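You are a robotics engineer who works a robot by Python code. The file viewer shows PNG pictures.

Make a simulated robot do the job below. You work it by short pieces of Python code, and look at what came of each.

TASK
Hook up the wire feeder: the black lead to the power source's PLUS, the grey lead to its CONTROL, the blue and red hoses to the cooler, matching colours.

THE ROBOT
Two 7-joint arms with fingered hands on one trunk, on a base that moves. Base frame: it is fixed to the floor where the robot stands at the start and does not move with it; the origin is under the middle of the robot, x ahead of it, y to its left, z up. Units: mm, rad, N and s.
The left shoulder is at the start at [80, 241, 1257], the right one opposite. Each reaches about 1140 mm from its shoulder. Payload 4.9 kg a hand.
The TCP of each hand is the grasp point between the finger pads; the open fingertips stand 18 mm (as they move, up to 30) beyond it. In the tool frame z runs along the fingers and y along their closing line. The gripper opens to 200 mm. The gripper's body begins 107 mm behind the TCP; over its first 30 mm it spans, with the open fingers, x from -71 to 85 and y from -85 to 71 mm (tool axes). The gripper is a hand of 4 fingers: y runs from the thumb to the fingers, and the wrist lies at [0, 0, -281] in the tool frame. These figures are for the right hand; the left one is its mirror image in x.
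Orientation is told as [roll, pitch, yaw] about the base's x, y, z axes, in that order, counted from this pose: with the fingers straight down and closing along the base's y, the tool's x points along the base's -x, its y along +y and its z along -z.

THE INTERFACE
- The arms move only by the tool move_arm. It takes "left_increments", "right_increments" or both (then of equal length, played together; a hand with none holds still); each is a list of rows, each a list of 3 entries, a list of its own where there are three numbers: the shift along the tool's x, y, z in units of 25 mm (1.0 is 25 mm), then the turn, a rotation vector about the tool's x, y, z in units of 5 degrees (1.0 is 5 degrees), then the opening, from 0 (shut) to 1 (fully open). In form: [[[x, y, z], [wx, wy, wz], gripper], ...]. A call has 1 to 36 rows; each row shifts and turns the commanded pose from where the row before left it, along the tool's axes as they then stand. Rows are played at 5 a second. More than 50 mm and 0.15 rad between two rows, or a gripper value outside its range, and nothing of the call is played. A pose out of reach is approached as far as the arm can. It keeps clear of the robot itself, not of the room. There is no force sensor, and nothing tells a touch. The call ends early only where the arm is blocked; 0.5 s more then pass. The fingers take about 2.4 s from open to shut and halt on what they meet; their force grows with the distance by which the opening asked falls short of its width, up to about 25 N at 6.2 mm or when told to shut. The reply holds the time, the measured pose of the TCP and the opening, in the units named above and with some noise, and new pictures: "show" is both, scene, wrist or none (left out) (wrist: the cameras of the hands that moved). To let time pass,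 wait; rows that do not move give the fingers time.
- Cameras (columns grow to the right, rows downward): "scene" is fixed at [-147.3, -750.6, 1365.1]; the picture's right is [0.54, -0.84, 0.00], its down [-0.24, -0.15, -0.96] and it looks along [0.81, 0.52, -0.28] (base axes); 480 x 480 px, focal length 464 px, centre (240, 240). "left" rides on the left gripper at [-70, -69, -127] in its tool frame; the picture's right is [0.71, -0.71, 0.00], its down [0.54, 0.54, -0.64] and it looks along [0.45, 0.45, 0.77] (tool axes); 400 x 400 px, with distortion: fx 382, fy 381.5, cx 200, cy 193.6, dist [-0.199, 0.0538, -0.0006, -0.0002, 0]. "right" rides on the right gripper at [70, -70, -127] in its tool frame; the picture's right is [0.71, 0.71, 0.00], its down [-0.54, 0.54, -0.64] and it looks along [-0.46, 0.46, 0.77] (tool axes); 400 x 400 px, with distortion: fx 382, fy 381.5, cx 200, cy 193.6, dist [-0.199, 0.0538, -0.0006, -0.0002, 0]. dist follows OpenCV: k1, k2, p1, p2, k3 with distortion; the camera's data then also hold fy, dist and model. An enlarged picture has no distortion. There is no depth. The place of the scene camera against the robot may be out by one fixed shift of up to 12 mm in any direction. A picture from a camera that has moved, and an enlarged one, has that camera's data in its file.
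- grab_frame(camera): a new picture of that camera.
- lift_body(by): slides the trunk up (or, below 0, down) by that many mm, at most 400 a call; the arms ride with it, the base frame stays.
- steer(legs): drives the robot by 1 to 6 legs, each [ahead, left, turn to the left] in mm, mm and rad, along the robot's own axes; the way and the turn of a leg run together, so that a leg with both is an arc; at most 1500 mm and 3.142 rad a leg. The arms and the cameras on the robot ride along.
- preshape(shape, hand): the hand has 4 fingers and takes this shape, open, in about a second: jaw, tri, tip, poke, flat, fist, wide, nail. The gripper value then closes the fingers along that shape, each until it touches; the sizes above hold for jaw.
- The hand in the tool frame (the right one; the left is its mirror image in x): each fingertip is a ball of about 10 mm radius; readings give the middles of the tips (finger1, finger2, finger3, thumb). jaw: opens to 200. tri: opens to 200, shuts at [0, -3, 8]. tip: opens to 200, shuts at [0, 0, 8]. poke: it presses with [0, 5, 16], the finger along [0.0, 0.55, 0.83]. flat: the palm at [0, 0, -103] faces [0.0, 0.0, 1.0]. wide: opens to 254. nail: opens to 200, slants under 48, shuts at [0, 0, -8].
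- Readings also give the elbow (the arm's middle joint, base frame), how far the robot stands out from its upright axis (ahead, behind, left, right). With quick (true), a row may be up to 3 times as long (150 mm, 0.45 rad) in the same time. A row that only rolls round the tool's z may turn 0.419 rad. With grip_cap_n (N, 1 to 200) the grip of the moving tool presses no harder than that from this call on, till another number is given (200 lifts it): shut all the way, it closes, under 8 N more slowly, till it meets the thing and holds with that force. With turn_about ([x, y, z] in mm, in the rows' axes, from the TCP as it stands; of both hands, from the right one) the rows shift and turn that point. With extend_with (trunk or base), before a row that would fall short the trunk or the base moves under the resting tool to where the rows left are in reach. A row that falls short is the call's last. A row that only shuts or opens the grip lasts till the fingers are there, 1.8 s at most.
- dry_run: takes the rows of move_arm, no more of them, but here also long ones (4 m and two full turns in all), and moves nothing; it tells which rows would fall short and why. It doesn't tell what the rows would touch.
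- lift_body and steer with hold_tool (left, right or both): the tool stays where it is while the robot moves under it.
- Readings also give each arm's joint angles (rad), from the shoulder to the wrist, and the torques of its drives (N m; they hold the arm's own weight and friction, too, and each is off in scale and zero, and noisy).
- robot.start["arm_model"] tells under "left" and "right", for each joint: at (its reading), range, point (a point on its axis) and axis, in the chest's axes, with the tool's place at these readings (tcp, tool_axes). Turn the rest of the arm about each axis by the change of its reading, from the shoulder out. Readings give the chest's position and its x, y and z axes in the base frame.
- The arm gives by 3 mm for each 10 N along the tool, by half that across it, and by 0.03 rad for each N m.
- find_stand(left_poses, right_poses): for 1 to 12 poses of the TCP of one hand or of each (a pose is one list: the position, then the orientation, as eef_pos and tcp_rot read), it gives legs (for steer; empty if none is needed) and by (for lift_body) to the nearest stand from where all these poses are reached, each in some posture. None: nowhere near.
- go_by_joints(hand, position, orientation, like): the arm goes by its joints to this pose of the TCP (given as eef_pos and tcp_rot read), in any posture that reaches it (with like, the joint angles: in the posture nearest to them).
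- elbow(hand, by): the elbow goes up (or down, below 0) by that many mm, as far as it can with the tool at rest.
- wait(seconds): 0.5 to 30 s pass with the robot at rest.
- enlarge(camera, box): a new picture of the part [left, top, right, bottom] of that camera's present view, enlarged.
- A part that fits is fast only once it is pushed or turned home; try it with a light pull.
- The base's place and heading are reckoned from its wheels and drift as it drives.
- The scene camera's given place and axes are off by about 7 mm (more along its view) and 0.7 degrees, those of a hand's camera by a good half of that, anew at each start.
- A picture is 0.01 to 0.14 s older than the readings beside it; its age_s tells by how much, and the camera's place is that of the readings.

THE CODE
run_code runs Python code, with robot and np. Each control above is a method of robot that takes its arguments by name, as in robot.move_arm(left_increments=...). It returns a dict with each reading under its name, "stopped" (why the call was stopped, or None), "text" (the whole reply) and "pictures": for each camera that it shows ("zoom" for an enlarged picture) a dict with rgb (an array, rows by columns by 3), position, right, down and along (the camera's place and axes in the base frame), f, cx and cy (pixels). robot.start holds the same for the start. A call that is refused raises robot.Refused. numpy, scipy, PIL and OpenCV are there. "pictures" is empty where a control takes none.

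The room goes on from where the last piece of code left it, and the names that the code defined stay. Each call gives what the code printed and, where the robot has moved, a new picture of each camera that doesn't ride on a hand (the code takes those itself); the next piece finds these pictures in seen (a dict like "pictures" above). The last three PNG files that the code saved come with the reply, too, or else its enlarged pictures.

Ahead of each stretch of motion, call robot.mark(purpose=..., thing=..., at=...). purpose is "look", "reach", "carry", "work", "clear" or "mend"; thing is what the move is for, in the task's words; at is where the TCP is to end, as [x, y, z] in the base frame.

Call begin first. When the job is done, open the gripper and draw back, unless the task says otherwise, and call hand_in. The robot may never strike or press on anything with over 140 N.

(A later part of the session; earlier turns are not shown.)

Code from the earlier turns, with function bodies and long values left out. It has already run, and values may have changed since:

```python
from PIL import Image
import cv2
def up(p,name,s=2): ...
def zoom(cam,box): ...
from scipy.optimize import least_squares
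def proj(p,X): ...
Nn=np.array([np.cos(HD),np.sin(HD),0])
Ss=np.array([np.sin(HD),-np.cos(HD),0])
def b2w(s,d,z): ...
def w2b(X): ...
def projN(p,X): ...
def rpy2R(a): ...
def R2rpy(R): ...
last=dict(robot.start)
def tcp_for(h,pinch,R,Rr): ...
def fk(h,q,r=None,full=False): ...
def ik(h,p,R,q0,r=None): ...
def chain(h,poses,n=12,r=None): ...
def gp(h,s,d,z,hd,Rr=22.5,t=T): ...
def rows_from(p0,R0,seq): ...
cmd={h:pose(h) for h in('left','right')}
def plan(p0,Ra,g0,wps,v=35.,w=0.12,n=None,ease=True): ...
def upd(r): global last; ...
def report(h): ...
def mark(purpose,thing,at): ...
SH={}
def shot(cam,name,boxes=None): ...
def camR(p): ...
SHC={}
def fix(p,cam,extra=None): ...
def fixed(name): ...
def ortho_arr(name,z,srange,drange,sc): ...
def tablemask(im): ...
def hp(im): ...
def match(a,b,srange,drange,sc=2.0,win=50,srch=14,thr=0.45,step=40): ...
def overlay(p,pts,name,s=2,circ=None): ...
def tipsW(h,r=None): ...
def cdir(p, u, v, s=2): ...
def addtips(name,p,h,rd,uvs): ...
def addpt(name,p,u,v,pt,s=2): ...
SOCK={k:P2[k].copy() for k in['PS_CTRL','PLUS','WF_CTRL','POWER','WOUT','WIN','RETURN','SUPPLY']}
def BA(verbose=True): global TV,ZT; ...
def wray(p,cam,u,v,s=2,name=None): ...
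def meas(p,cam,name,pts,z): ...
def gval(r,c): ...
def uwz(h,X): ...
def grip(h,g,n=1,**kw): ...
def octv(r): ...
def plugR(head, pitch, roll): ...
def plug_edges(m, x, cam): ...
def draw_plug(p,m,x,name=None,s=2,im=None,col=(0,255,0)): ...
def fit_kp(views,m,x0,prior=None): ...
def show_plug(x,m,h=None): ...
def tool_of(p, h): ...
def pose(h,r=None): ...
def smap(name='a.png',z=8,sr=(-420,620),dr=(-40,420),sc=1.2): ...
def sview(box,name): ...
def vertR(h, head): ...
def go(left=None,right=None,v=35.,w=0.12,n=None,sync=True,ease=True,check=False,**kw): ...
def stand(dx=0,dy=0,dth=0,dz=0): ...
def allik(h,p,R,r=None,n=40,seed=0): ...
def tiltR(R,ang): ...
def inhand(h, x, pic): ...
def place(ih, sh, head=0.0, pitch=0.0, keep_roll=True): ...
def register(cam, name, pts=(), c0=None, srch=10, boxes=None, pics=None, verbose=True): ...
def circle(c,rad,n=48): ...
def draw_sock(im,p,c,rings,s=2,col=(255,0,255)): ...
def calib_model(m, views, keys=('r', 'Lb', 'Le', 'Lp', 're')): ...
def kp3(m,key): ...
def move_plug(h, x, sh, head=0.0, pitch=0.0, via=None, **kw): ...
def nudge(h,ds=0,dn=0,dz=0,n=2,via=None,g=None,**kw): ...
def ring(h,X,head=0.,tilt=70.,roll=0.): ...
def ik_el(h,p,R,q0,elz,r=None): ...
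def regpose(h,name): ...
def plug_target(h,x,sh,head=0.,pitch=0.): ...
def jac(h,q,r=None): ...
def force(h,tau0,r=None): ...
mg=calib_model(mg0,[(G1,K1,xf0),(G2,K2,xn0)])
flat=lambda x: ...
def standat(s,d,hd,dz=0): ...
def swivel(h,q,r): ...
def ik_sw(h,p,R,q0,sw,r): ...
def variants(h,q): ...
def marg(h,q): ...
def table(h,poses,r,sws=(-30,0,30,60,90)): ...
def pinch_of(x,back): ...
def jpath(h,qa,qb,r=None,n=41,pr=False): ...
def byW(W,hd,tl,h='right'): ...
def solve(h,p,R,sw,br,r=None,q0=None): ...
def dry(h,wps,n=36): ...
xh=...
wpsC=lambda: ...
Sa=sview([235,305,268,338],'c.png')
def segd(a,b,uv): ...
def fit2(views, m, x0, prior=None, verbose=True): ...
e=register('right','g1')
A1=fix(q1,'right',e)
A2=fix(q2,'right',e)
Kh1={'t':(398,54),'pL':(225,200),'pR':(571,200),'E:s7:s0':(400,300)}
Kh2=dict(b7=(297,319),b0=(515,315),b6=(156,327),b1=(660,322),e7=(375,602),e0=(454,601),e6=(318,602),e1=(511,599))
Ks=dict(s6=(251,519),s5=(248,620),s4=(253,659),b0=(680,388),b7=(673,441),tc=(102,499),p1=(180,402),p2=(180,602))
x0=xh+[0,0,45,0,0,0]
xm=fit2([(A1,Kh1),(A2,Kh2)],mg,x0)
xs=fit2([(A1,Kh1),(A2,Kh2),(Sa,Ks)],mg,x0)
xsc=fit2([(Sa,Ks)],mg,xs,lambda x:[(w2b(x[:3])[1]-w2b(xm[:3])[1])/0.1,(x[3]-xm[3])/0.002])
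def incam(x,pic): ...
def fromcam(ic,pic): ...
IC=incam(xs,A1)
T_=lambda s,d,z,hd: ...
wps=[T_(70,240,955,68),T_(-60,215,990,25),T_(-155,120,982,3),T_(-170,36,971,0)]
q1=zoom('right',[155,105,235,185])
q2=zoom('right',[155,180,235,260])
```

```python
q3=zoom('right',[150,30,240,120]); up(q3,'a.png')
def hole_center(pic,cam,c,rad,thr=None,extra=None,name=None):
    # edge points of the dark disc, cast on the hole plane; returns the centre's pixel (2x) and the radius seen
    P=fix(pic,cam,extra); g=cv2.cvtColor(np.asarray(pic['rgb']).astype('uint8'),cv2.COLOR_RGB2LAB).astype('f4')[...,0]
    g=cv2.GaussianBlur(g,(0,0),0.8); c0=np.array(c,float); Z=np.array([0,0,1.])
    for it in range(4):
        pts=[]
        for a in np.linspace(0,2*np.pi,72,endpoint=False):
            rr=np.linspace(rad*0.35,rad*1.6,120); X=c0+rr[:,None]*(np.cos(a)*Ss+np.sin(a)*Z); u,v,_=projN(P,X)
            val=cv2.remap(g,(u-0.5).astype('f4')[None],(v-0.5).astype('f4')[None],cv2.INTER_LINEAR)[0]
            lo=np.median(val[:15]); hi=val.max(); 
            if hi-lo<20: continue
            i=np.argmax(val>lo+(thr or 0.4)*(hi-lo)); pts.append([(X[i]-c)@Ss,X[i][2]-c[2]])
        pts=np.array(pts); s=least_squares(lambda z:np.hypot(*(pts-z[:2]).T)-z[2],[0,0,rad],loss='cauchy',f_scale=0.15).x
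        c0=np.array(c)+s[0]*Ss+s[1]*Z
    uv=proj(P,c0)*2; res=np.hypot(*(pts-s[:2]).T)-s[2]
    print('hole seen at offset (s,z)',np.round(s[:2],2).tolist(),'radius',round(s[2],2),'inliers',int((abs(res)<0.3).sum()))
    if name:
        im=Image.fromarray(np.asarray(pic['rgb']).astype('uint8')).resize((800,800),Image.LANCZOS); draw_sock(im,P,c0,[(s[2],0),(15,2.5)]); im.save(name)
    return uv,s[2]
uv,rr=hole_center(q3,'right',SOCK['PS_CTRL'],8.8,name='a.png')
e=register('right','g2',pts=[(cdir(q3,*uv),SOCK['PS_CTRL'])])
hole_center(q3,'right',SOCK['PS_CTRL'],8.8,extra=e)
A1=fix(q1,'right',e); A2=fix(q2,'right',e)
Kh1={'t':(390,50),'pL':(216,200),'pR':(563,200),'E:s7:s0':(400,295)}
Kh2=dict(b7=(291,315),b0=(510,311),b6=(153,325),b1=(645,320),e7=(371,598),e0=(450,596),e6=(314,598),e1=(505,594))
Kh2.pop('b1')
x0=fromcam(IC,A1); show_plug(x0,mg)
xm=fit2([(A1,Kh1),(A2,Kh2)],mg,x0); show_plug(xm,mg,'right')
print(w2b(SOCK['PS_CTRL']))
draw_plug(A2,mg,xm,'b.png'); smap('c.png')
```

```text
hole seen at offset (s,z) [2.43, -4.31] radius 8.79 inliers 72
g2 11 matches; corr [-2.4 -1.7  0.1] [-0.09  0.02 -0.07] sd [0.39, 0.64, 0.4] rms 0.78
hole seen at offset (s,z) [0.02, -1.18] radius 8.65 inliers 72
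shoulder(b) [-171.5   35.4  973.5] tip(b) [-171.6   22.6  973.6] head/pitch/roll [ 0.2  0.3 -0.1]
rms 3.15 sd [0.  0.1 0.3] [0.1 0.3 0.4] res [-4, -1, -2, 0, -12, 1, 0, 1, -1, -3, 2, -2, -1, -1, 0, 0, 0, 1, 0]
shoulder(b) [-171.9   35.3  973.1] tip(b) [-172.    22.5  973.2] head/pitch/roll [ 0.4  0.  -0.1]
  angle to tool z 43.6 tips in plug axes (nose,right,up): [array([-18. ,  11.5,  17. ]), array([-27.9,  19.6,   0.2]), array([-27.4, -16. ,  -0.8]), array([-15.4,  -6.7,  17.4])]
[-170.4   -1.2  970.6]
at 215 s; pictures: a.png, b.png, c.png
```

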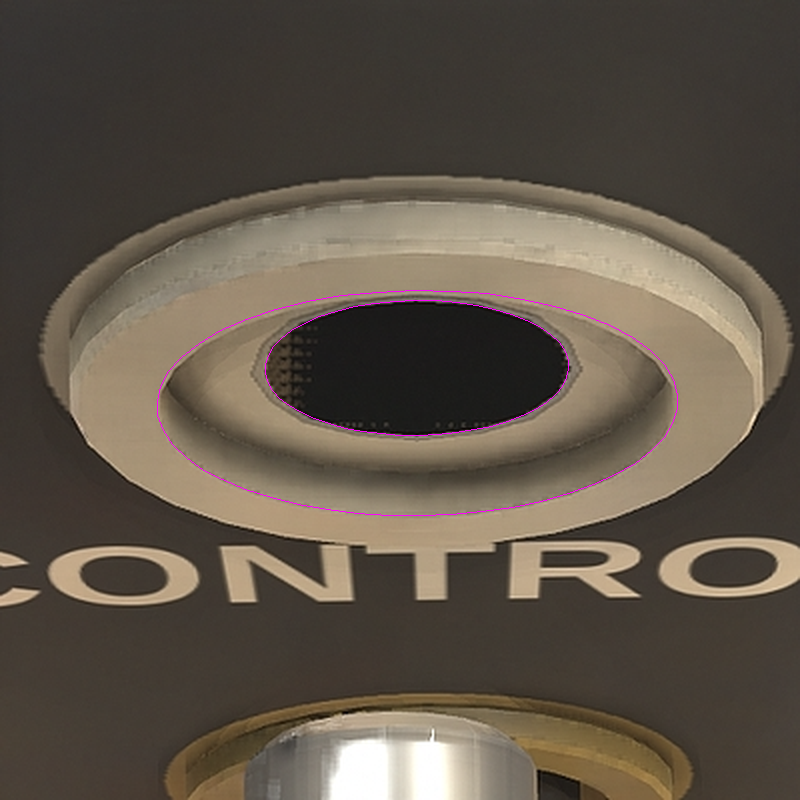

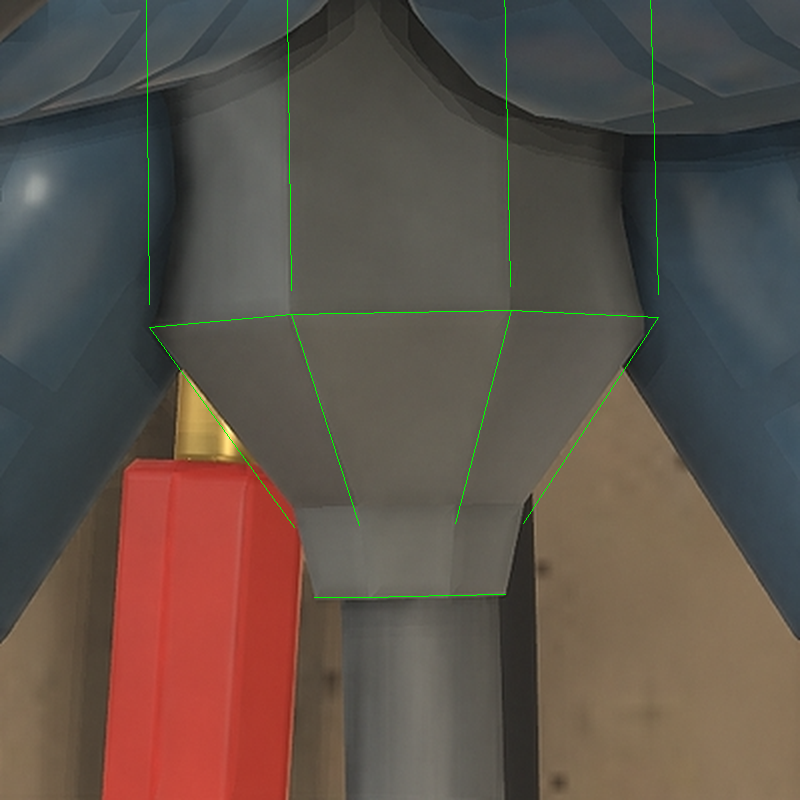

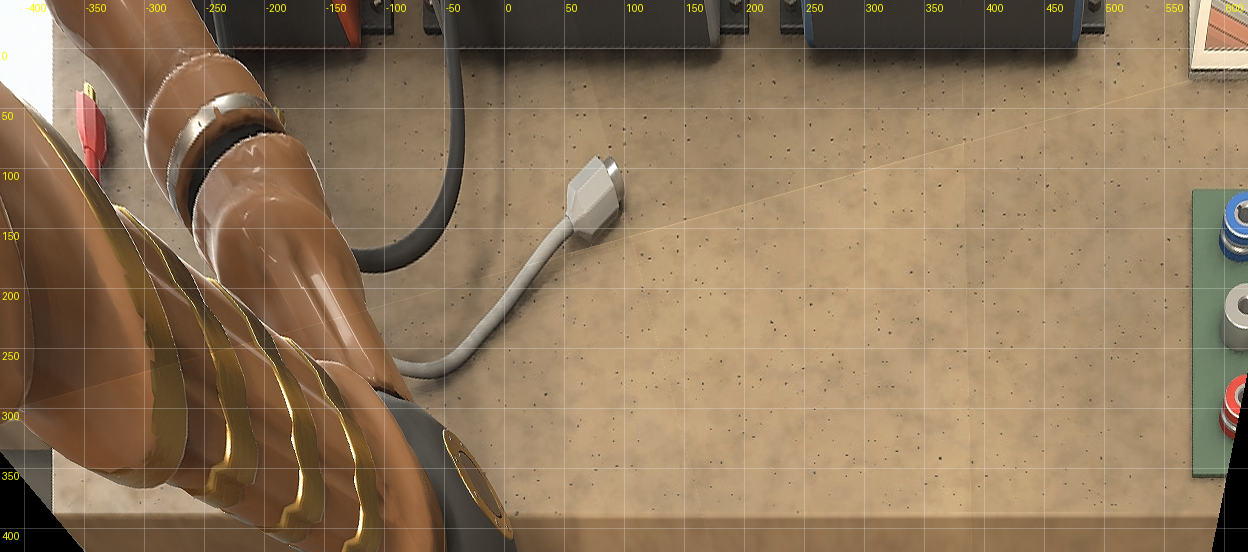

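```python
def ring_fit(pic,P,c,rad,dd,w=1.0,pol=0,name=None,angs=None):
    # strongest edge near a circle of radius rad on the plane dd before the hole plane
    g=cv2.GaussianBlur(cv2.cvtColor(np.asarray(pic['rgb']).astype('uint8'),cv2.COLOR_RGB2LAB).astype('f4')[...,0],(0,0),0.7); Z=np.array([0,0,1.]); cc=np.array(c)-Nn*dd; s=np.array([0,0,rad])
    for it in range(3):
        pts=[]
        for a in (np.linspace(0,2*np.pi,90,endpoint=False) if angs is None else angs):
            rr=np.linspace(s[2]-w,s[2]+w,81); X=cc+s[0]*Ss+s[1]*Z+rr[:,None]*(np.cos(a)*Ss+np.sin(a)*Z); u,v,_=projN(P,X)
            val=cv2.remap(g,(u-0.5).astype('f4')[None],(v-0.5).astype('f4')[None],cv2.INTER_CUBIC)[0]; dv=np.gradient(cv2.GaussianBlur(val[None],(0,0),2)[0]); dv=abs(dv) if pol==0 else dv*pol
            i=np.argmax(dv[3:-3])+3; pts.append([(X[i]-cc)@Ss,X[i][2]-cc[2]])
        pts=np.array(pts); s=least_squares(lambda z:np.hypot(*(pts-z[:2]).T)-z[2],s,loss='cauchy',f_scale=0.1).x
    res=np.hypot(*(pts-s[:2]).T)-s[2]; print('ring',rad,dd,'offset',np.round(s[:2],2).tolist(),'r',round(s[2],2),'inl',int((abs(res)<0.2).sum()),'/',len(res)); return s
for box in ([205,240,235,270],[206,241,232,267],[207,242,231,266]):
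    q=zoom('scene',box); P=fix(q,'scene')
    hole_center(q,'scene',SOCK['WF_CTRL'],8.7); ring_fit(q,P,SOCK['WF_CTRL'],14.6,2.5); ring_fit(q,P,SOCK['WF_CTRL'],21.5,-1.5)
print(w2b(SOCK['WF_CTRL']))
P=fix(q3,'right',e); c=SOCK['PS_CTRL']+[0,0,-1.2]
ring_fit(q3,P,c,14.6,2.5); ring_fit(q3,P,c,21.5,-1.5,angs=np.linspace(-0.3,np.pi+0.3,60))
print(w2b(P['position']))
```

```text
hole seen at offset (s,z) [-0.15, -0.2] radius 8.6 inliers 72
ring 14.6 2.5 offset [-0.16, -0.18] r 14.41 inl 90 / 90
ring 21.5 -1.5 offset [-0.4, -0.69] r 21.14 inl 81 / 90
hole seen at offset (s,z) [-0.14, -0.2] radius 8.6 inliers 72
ring 14.6 2.5 offset [-0.16, -0.19] r 14.41 inl 90 / 90
ring 21.5 -1.5 offset [-0.41, -0.68] r 21.15 inl 81 / 90
hole seen at offset (s,z) [-0.15, -0.2] radius 8.6 inliers 72
ring 14.6 2.5 offset [-0.16, -0.19] r 14.41 inl 90 / 90
ring 21.5 -1.5 offset [-0.41, -0.68] r 21.15 inl 81 / 90
[  0.1  -0.6 970.7]
ring 14.6 2.5 offset [-0.02, -0.3] r 14.58 inl 67 / 90
ring 21.5 -1.5 offset [0.33, -2.1] r 21.64 inl 39 / 60
[-169.4   78.5 1141.4]
at 215 s; pictures: 719_zoom.png, 720_zoom.png, 721_zoom.png
```

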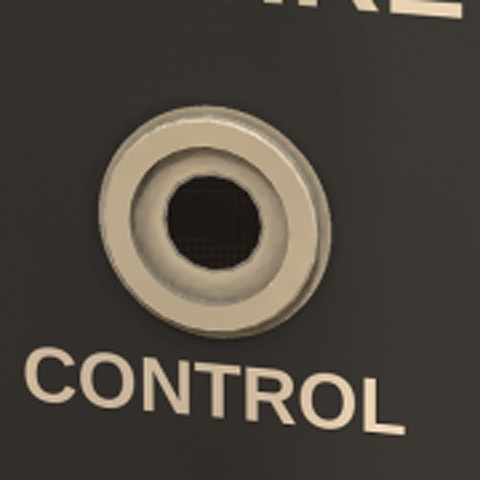

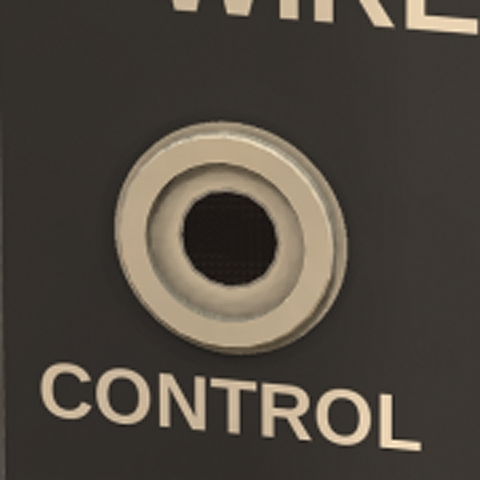

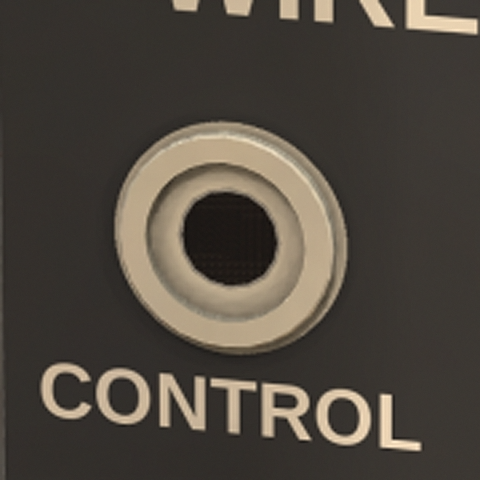

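```python
HOLE_R=dict(ctrl=8.6); LIP_R=dict(ctrl=14.41)
mark('work','grey lead',cmd['right'][0]+Nn*36)
nudge('right',ds=1.4,dz=-2.7,dn=18.5,n=4,via=(1.4,6,-2.7))
q3=zoom('right',[150,70,240,160]); up(q3,'a.png')
uv,rr=hole_center(q3,'right',SOCK['PS_CTRL'],8.6,extra=e,name='b.png')
q1=zoom('right',[155,105,235,185]); up(q1,'c.png')
```

```text
right tcp(b) [-167.    40.1  982.9] err(s,d,z) [ 1.6 -0.3  1.8] rot err [ 0.28 -0.41  0.13] grip 27.4 
  tips [[12.1, 0.5, 1.8], [4.8, 19.8, 6.3], [-21.2, -4.6, 6.9], [-0.7, -15.3, 3.1]] 
  q [-0.047, 0.62, -0.621, 1.901, 0.045, -1.653, 2.803] tau [1.44, 37.84, 4.19, 15.3, -0.72, 1.54, -0.33] elbow(b) [  0.9 514.  911.9]
t 216.7 4 rows []
hole seen at offset (s,z) [0.47, 3.98] radius 7.6 inliers 44
at 218 s; pictures: scene, a.png, b.png, c.png
```

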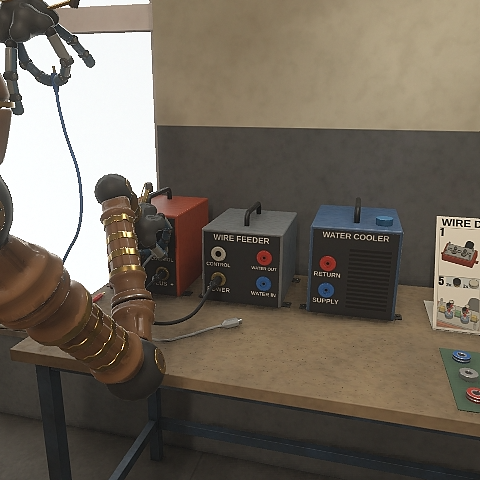

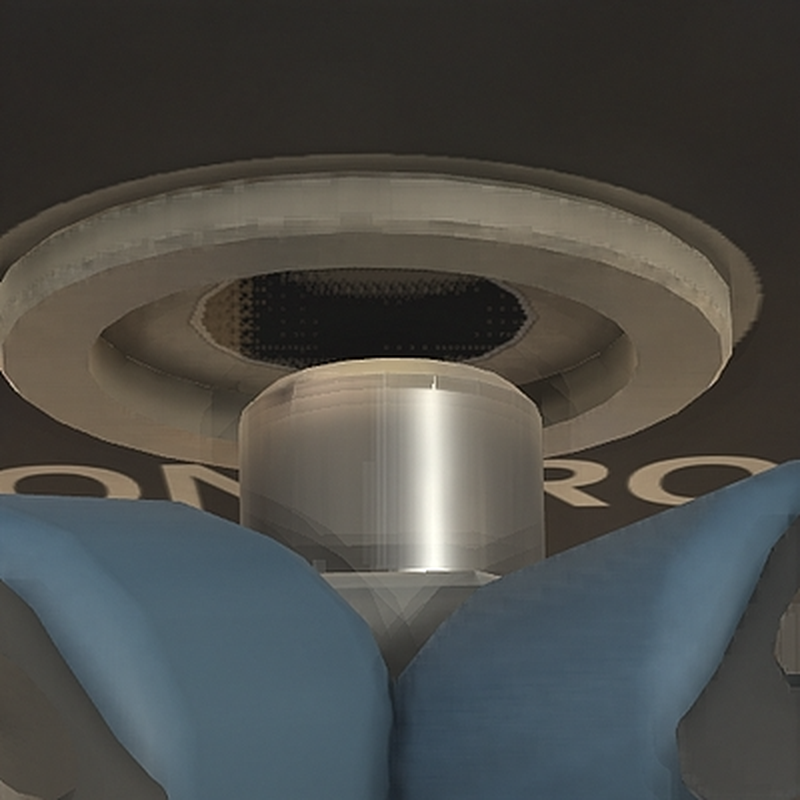

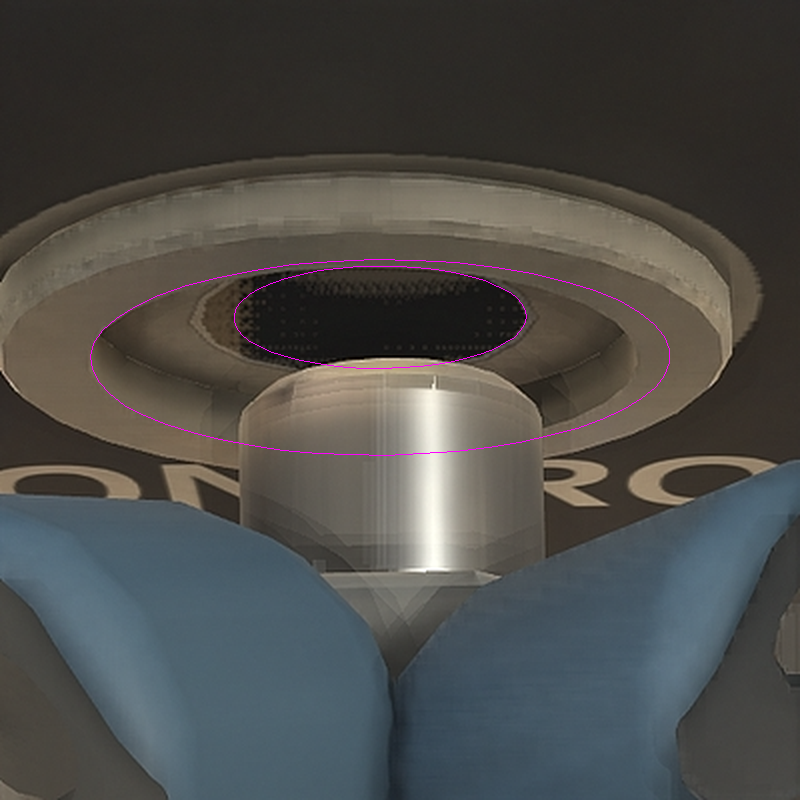

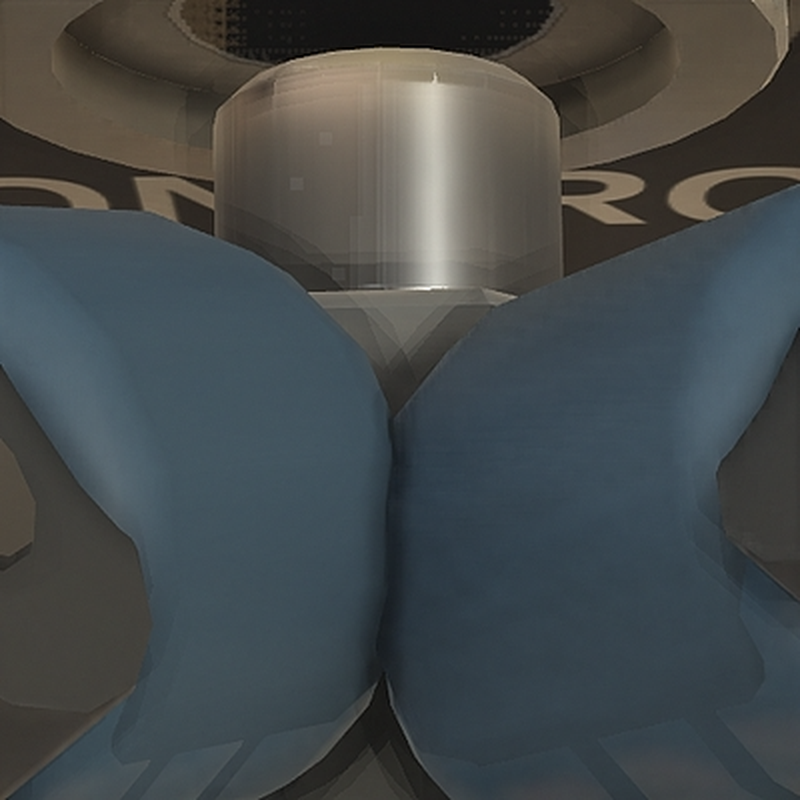

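```python
def sock_from(P,uv,wlip,rl,dl=2.5):
    # socket centre from the hole's pixel and the lip's width in 2x px, in this picture's own frame
    d=camR(P)@cdir(P,*uv)
    def wd(L):
        c=P['position']+d*L; u=[proj(P,X)[0]*2 for X in circle(c-Nn*dl,rl)]; return max(u)-min(u)
    from scipy.optimize import brentq
    L=brentq(lambda L:wd(L)-wlip,80,500); return P['position']+d*L
e3=register('right','g3',pts=[(cdir(q3,362,320),SOCK['PS_CTRL']-Nn*0.7)])
P=fix(q3,'right',e3); c=sock_from(P,(362,320),547,14.41); print('socket by size',w2b(c))
A1=fix(q1,'right',e3); IC=incam(xm+[0,0,0.3,0,0,0],fix(SH['g2']['pics'][0],'right',SHC['g2']))
x=fromcam(IC,A1); show_plug(x,mg)
im=draw_plug(P,mg,x); draw_sock(im,P,c,[(8.6,0),(14.41,2.5)]); im.save('a.png')
```

```text
g3 19 matches; corr [-1.2  0.6  0.9] [-0.05 -0.1  -0.04] sd [0.36, 0.43, 0.35] rms 0.49
socket by size [-170.1   -0.1  970.7]
shoulder(b) [-168.9   16.8  970.4] tip(b) [-169.     3.9  970.4] head/pitch/roll [ 0.4  0.1 -0. ]
at 222 s; pictures: a.png
```

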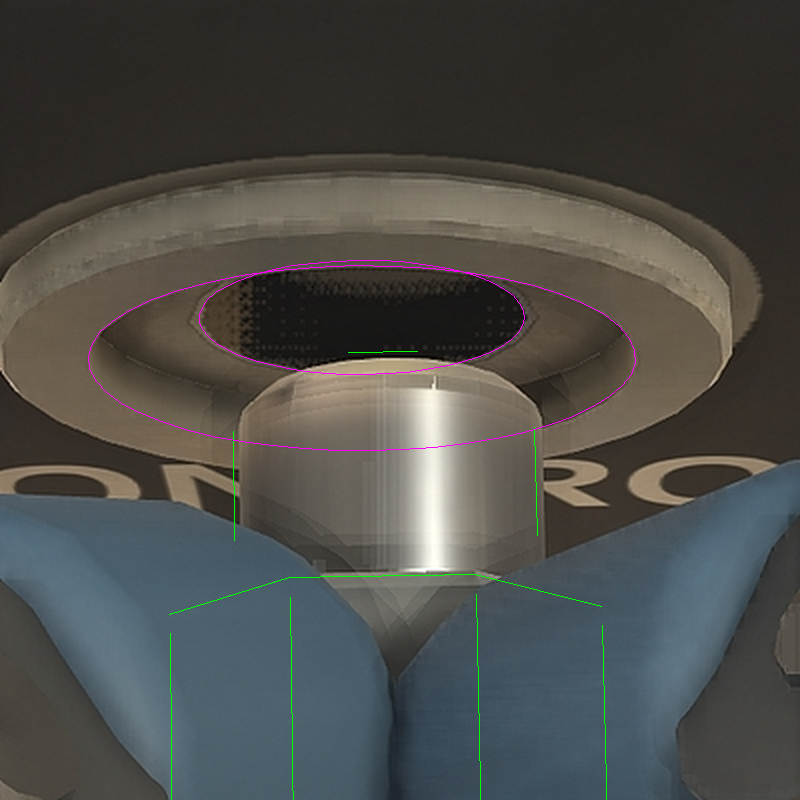

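```python
tau0=np.array(last['right_joint torques'])
nudge('right',ds=-1.7,dn=12,dz=0.1,n=4,via=(-1.7,2,0.1))
force('right',tau0)
q3=zoom('right',[150,90,240,180]); up(q3,'a.png')
q2=zoom('right',[155,180,235,260]); up(q2,'b.png')
```

```text
right tcp(b) [-168.3   30.1  984.1] err(s,d,z) [2.  1.6 2.9] rot err [ 0.07 -0.13  0.01] grip 27.3 
  tips [[12.1, 0.5, 1.8], [4.8, 19.8, 6.3], [-21.2, -4.6, 6.9], [-0.7, -14.3, 2.5]] 
  q [-0.061, 0.642, -0.611, 1.862, 0.051, -1.642, 2.806] tau [1.34, 41.0, 4.59, 14.18, -0.95, 2.68, -0.34] elbow(b) [ -1.  505.1 919.6]
t 226.4 4 rows []
hand pushes with (s,n,z) N [-0.9  6.9  0.2] resid [-0.2  1.3 -0.1 -0.5  0.1 -0.2 -0. ]
at 227 s; pictures: scene, a.png, b.png
```

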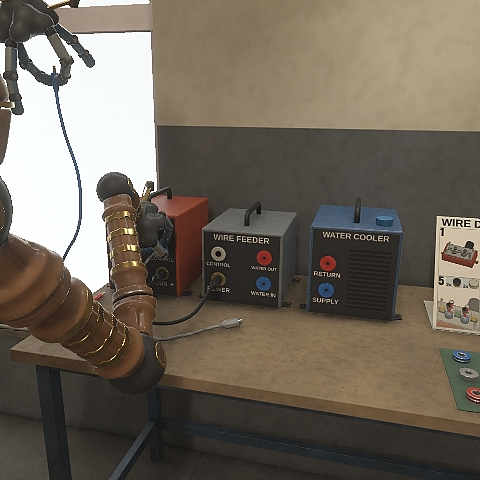

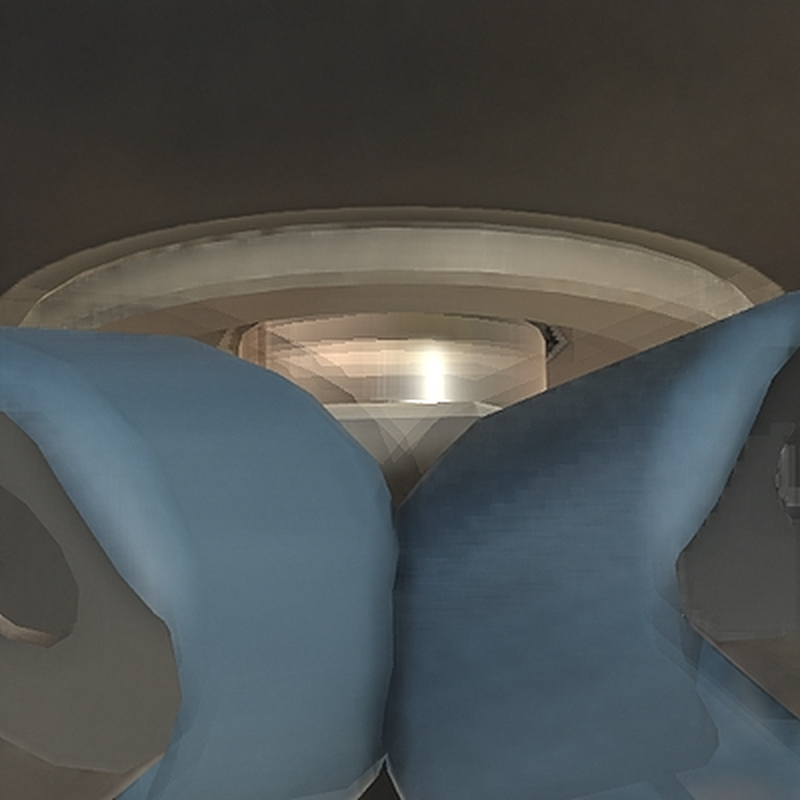

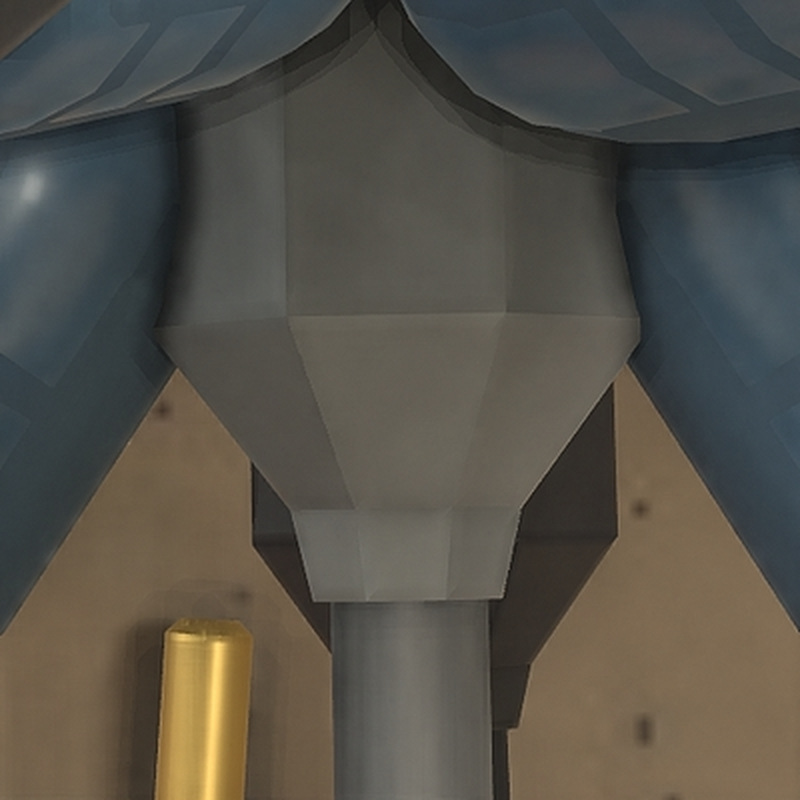

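```python
nudge('right',dn=8.5,dz=-1.2,n=4)
force('right',tau0)
q3=zoom('right',[150,90,240,180]); up(q3,'a.png')
q2=zoom('right',[155,180,235,260]); up(q2,'b.png')
Sa=sview([140,235,180,275],'c.png')
```

```text
right tcp(b) [-169.7   23.8  984.5] err(s,d,z) [0.6 3.8 4.5] rot err [ 0.09 -0.04 -0.  ] grip 27.4 
  tips [[12.1, 0.5, 1.8], [4.8, 19.8, 6.3], [-21.2, -4.6, 6.9], [-0.7, -14.3, 2.5]] 
  q [-0.068, 0.653, -0.606, 1.841, 0.054, -1.632, 2.806] tau [1.52, 41.47, 4.6, 13.3, -1.21, 3.56, -0.35] elbow(b) [ -2.2 504.7 925.2]
t 227.7 4 rows []
hand pushes with (s,n,z) N [-1.6 12.2 -0.8] resid [-0.1  1.1 -0.3 -0.4 -0.  -0.2 -0. ]
at 229 s; pictures: scene, a.png, b.png, c.png
```

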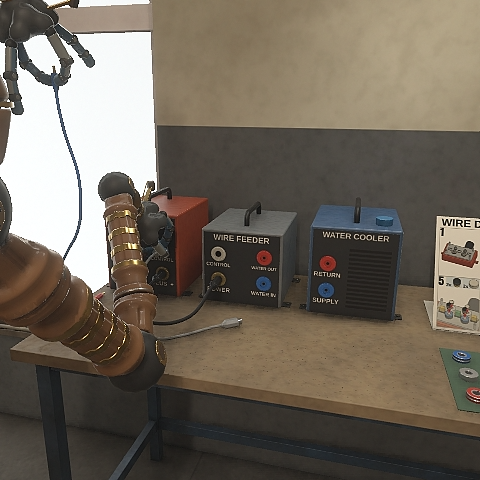

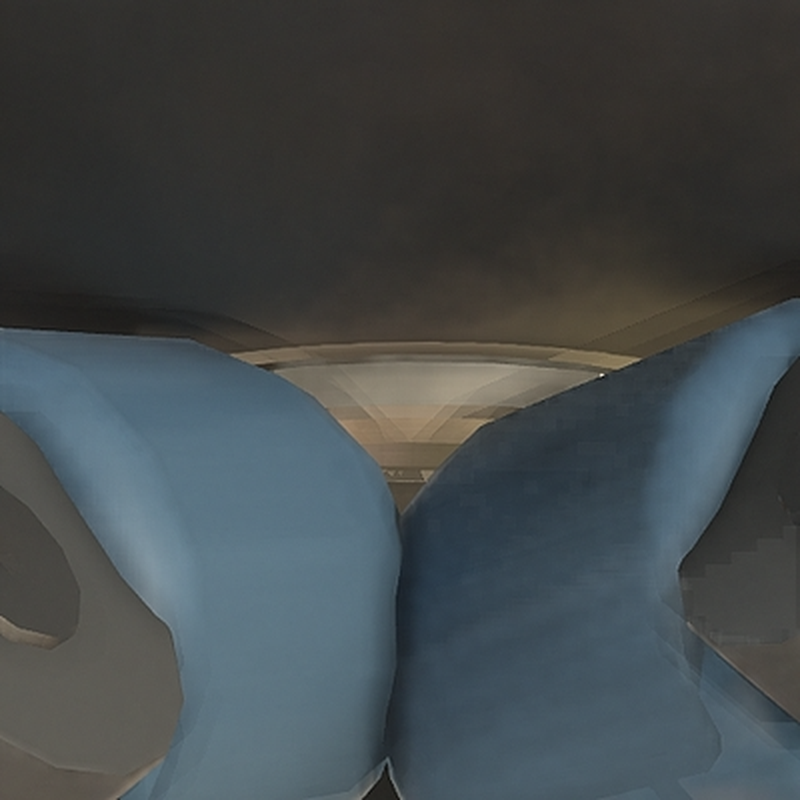

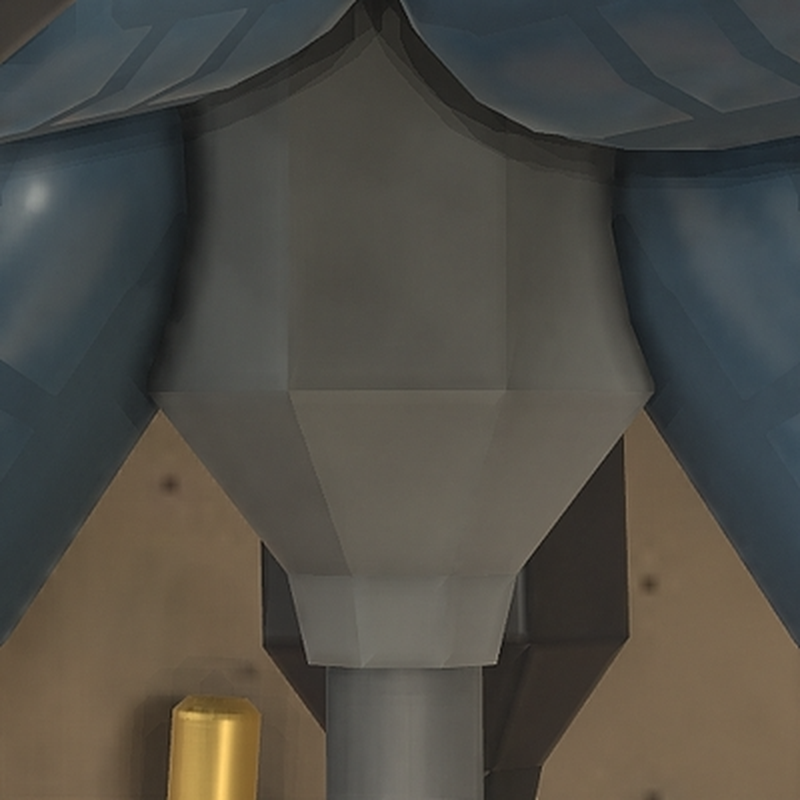

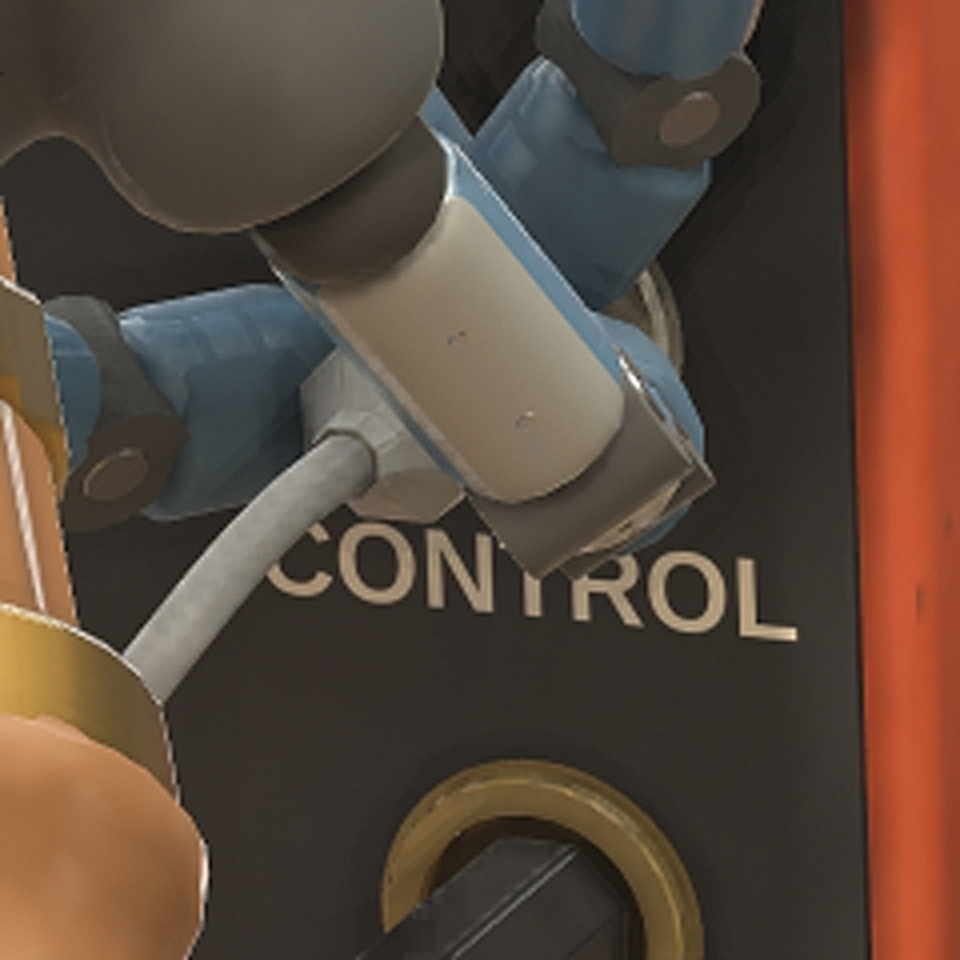

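```python
p,R=cmd['right']
Pc=ring('right',SOCK['PS_CTRL']-Nn*41.5-Ss*0.8+[0,0,-2.3],0,60)
mark('work','grey lead',Pc[0]+Nn*4)
go(right=[(p-Nn*5+[0,0,1],R,0.19)],n=2,sync=False,ease=False,grip_cap_n=8)
go(right=[(Pc[0],Pc[1],0.19)],n=4,sync=False,ease=False)
tau0=np.array(last['right_joint torques'])
up(robot.grab_frame(camera='right')['pictures']['right'],'a.png')
q3=zoom('right',[140,70,250,180]); up(q3,'b.png')
Sa=sview([140,235,180,275],'c.png')
```

```text
right tcp(b) [-169.3   26.9  983.6] err(s,d,z) [1.  1.9 2.6] rot err [ 0.14 -0.21  0.05] grip 37.9 
  tips [[26.5, 1.5, 7.8], [-0.6, 30.1, 8.4], [-29.2, 1.1, 8.9], [0.4, -24.8, 5.3]] 
  q [-0.066, 0.644, -0.607, 1.855, 0.051, -1.637, 2.805] tau [1.11, 41.59, 4.55, 14.18, -0.91, 3.24, -0.32] elbow(b) [ -0.3 507.5 920.3]
t 229.9 2 rows []
right tcp(b) [-170.1   46.6  973.3] err(s,d,z) [ 1.1 -0.6  1. ] rot err [ 0.13 -0.46 -0.33] grip 38.8 
  tips [[28.6, 0.4, 8.6], [-0.3, 28.7, 8.2], [-29.5, -0.6, 8.0], [0.3, -29.4, 7.6]] 
  q [0.017, 0.44, -0.691, 1.995, -0.133, -1.356, 2.782] tau [1.18, 32.59, 3.18, 15.76, -0.76, 1.74, -0.26] elbow(b) [ -5.6 583.  865.6]
t 231.3 4 rows []
at 232 s; pictures: scene, a.png, b.png, c.png
```

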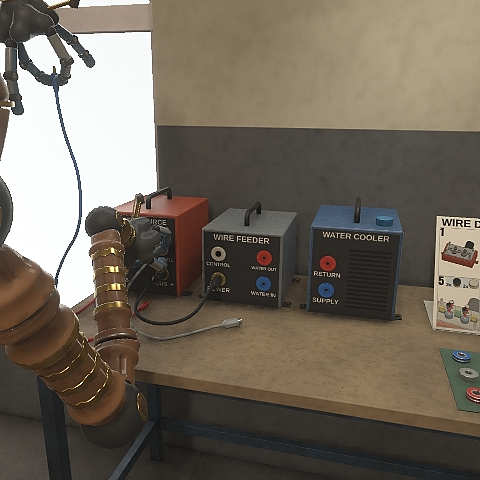

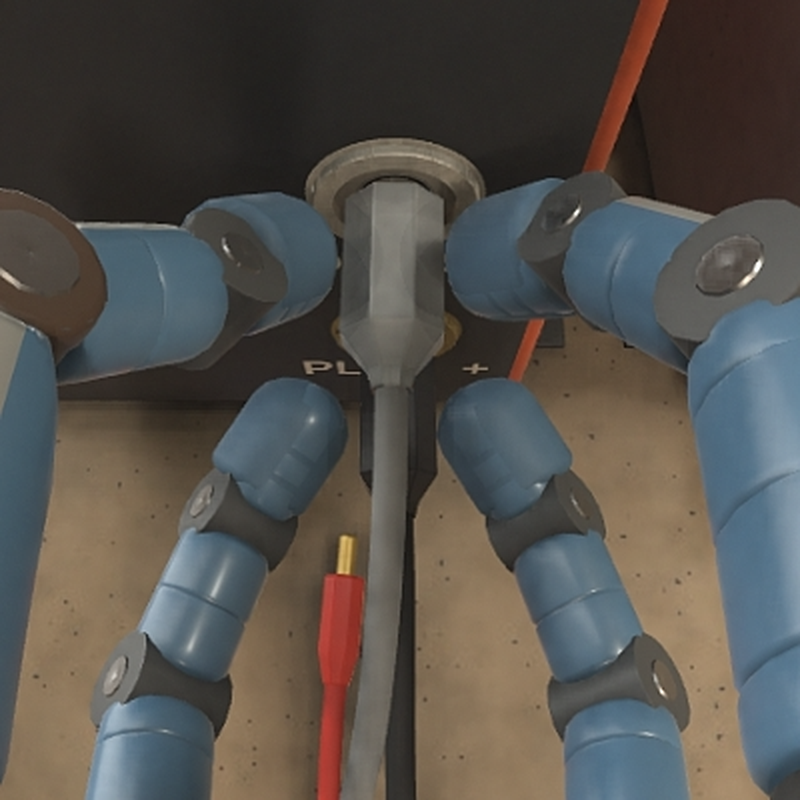

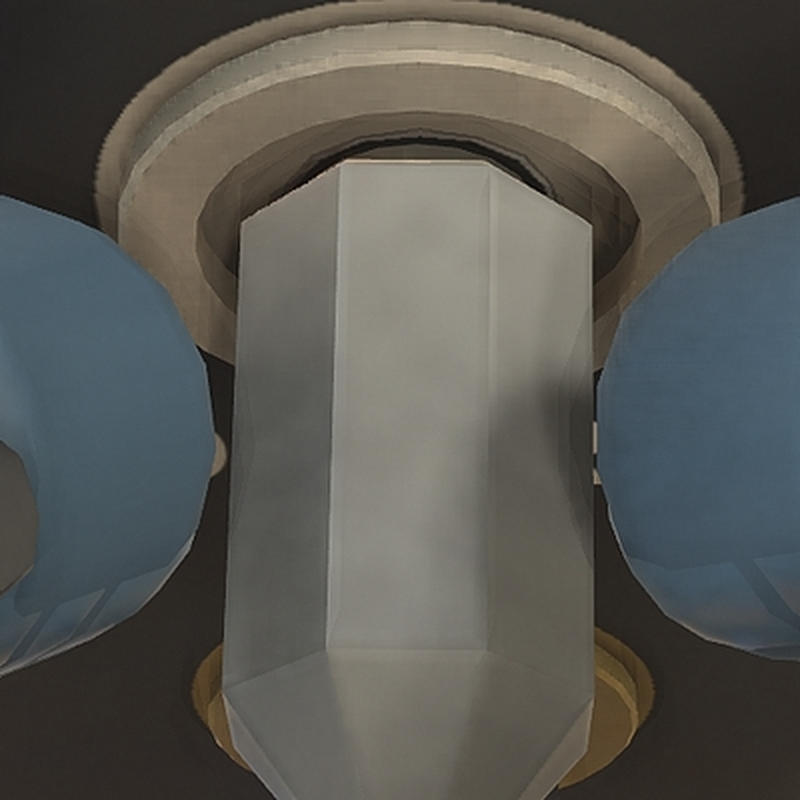

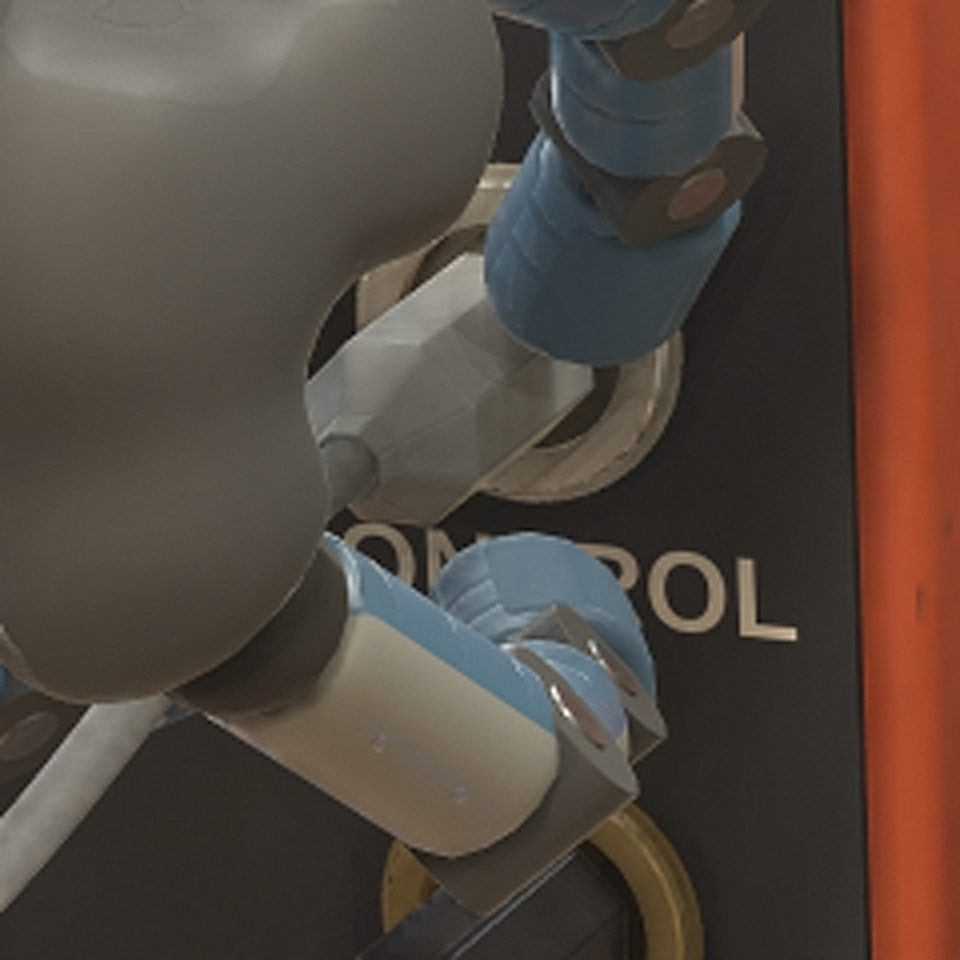

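```python
grip('right',0.0,1,grip_cap_n=9)
force('right',tau0)
q3=zoom('right',[140,70,250,180]); up(q3,'a.png')
nudge('right',dn=9.5,dz=-0.3,n=4)
force('right',tau0)
q3=zoom('right',[140,70,250,180]); up(q3,'b.png')
up(robot.grab_frame(camera='right')['pictures']['right'],'c.png')
```

```text
right tcp(b) [-169.9   46.9  973.1] err(s,d,z) [ 1.3 -0.3  0.8] rot err [ 0.12 -0.45 -0.35] grip 16.6 
  tips [[20.5, -0.5, 9.2], [-0.3, 16.5, 8.8], [-17.1, 0.0, 9.4], [-0.1, -19.9, 9.1]] 
  q [0.017, 0.44, -0.691, 1.995, -0.133, -1.356, 2.782] tau [0.7, 32.67, 3.18, 15.53, -0.65, 1.76, -0.27] elbow(b) [ -6.1 583.3 864.8]
t 232.8 None []
hand pushes with (s,n,z) N [-0.4  0.6 -0.3] resid [-0.3  0.1  0.2 -0.   0.  -0.  -0. ]
right tcp(b) [-169.6   43.3  974.1] err(s,d,z) [1.6 5.5 2.1] rot err [ 0.12 -0.32 -0.31] grip 16.5 
  tips [[18.6, 0.8, 8.3], [-1.0, 16.3, 7.3], [-15.8, -0.1, 8.4], [0.8, -17.2, 8.0]] 
  q [0.01, 0.45, -0.686, 1.979, -0.129, -1.354, 2.786] tau [1.47, 36.57, 4.41, 12.06, -0.95, 3.71, -0.29] elbow(b) [ -2.9 578.3 866.3]
t 234.5 4 rows []
hand pushes with (s,n,z) N [-2.2 18.6 -2.1] resid [-0.3  0.7  0.1 -0.1  0.1 -0.2 -0. ]
at 235 s; pictures: scene, a.png, b.png, c.png
```

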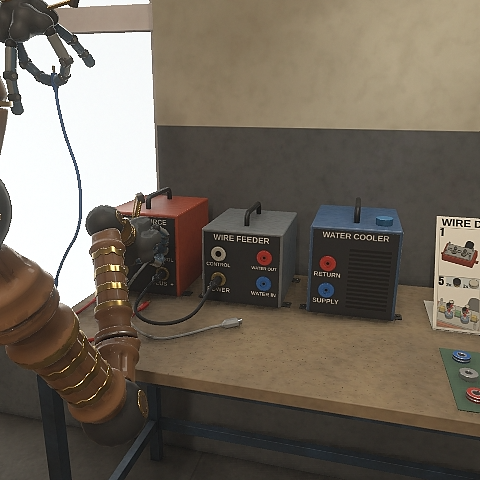

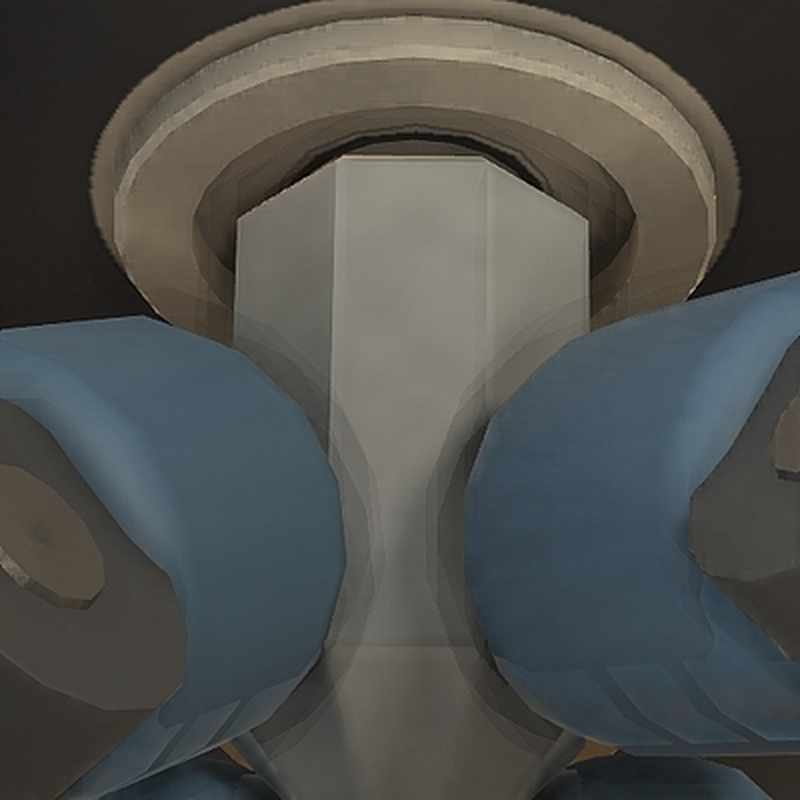

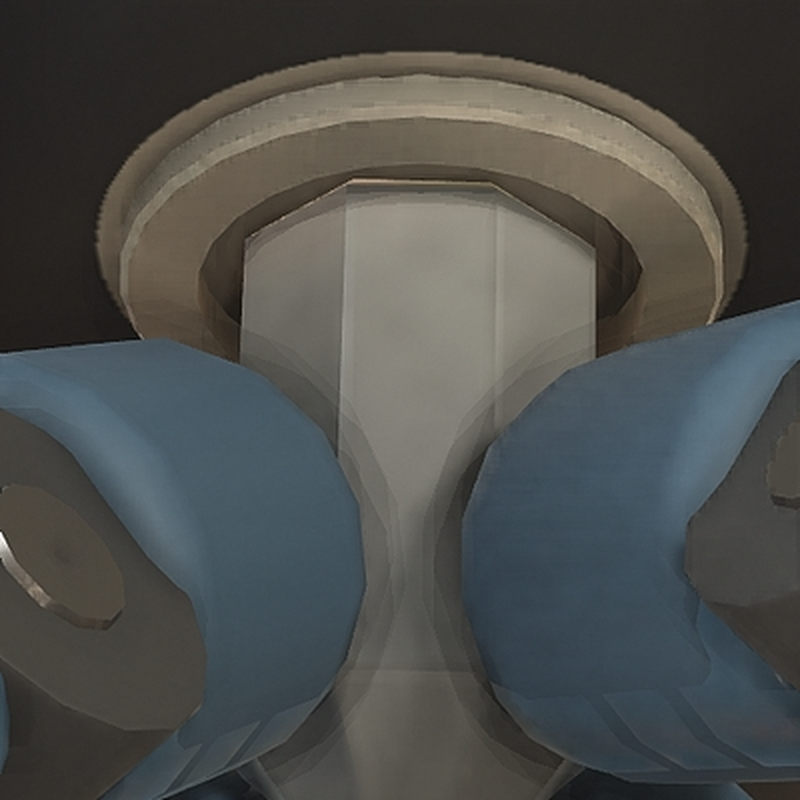

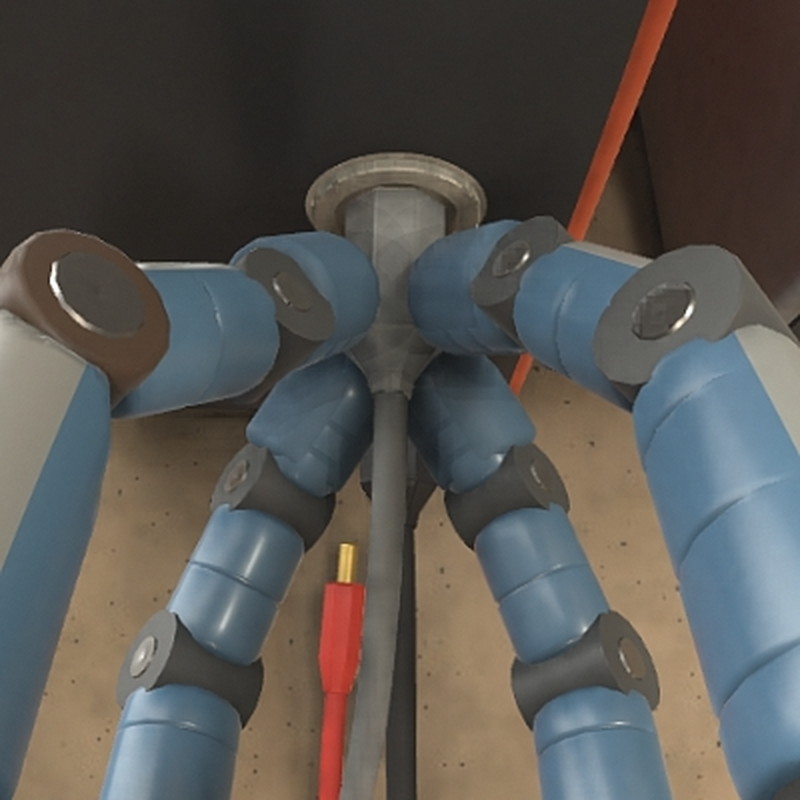

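```python
nudge('right',dn=3,dz=-0.2,ds=0.3,n=2)
force('right',tau0)
q3=zoom('right',[140,70,250,180]); up(q3,'b.png')
```

```text
right tcp(b) [-170.    42.9  974.3] err(s,d,z) [0.9 8.1 2.5] rot err [ 0.12 -0.29 -0.28] grip 16.7 
  tips [[18.6, 0.8, 8.3], [0.0, 16.7, 9.7], [-16.8, 1.3, 6.5], [0.6, -18.1, 6.3]] 
  q [0.01, 0.454, -0.684, 1.976, -0.127, -1.354, 2.786] tau [1.5, 37.98, 5.21, 10.79, -1.26, 4.62, -0.26] elbow(b) [ -2.4 576.8 870.6]
t 235.1 2 rows []
hand pushes with (s,n,z) N [-2.8 25.9 -2.5] resid [-0.7  0.5  0.2 -0.1 -0.  -0.1 -0. ]
at 235 s; pictures: scene, b.png
```

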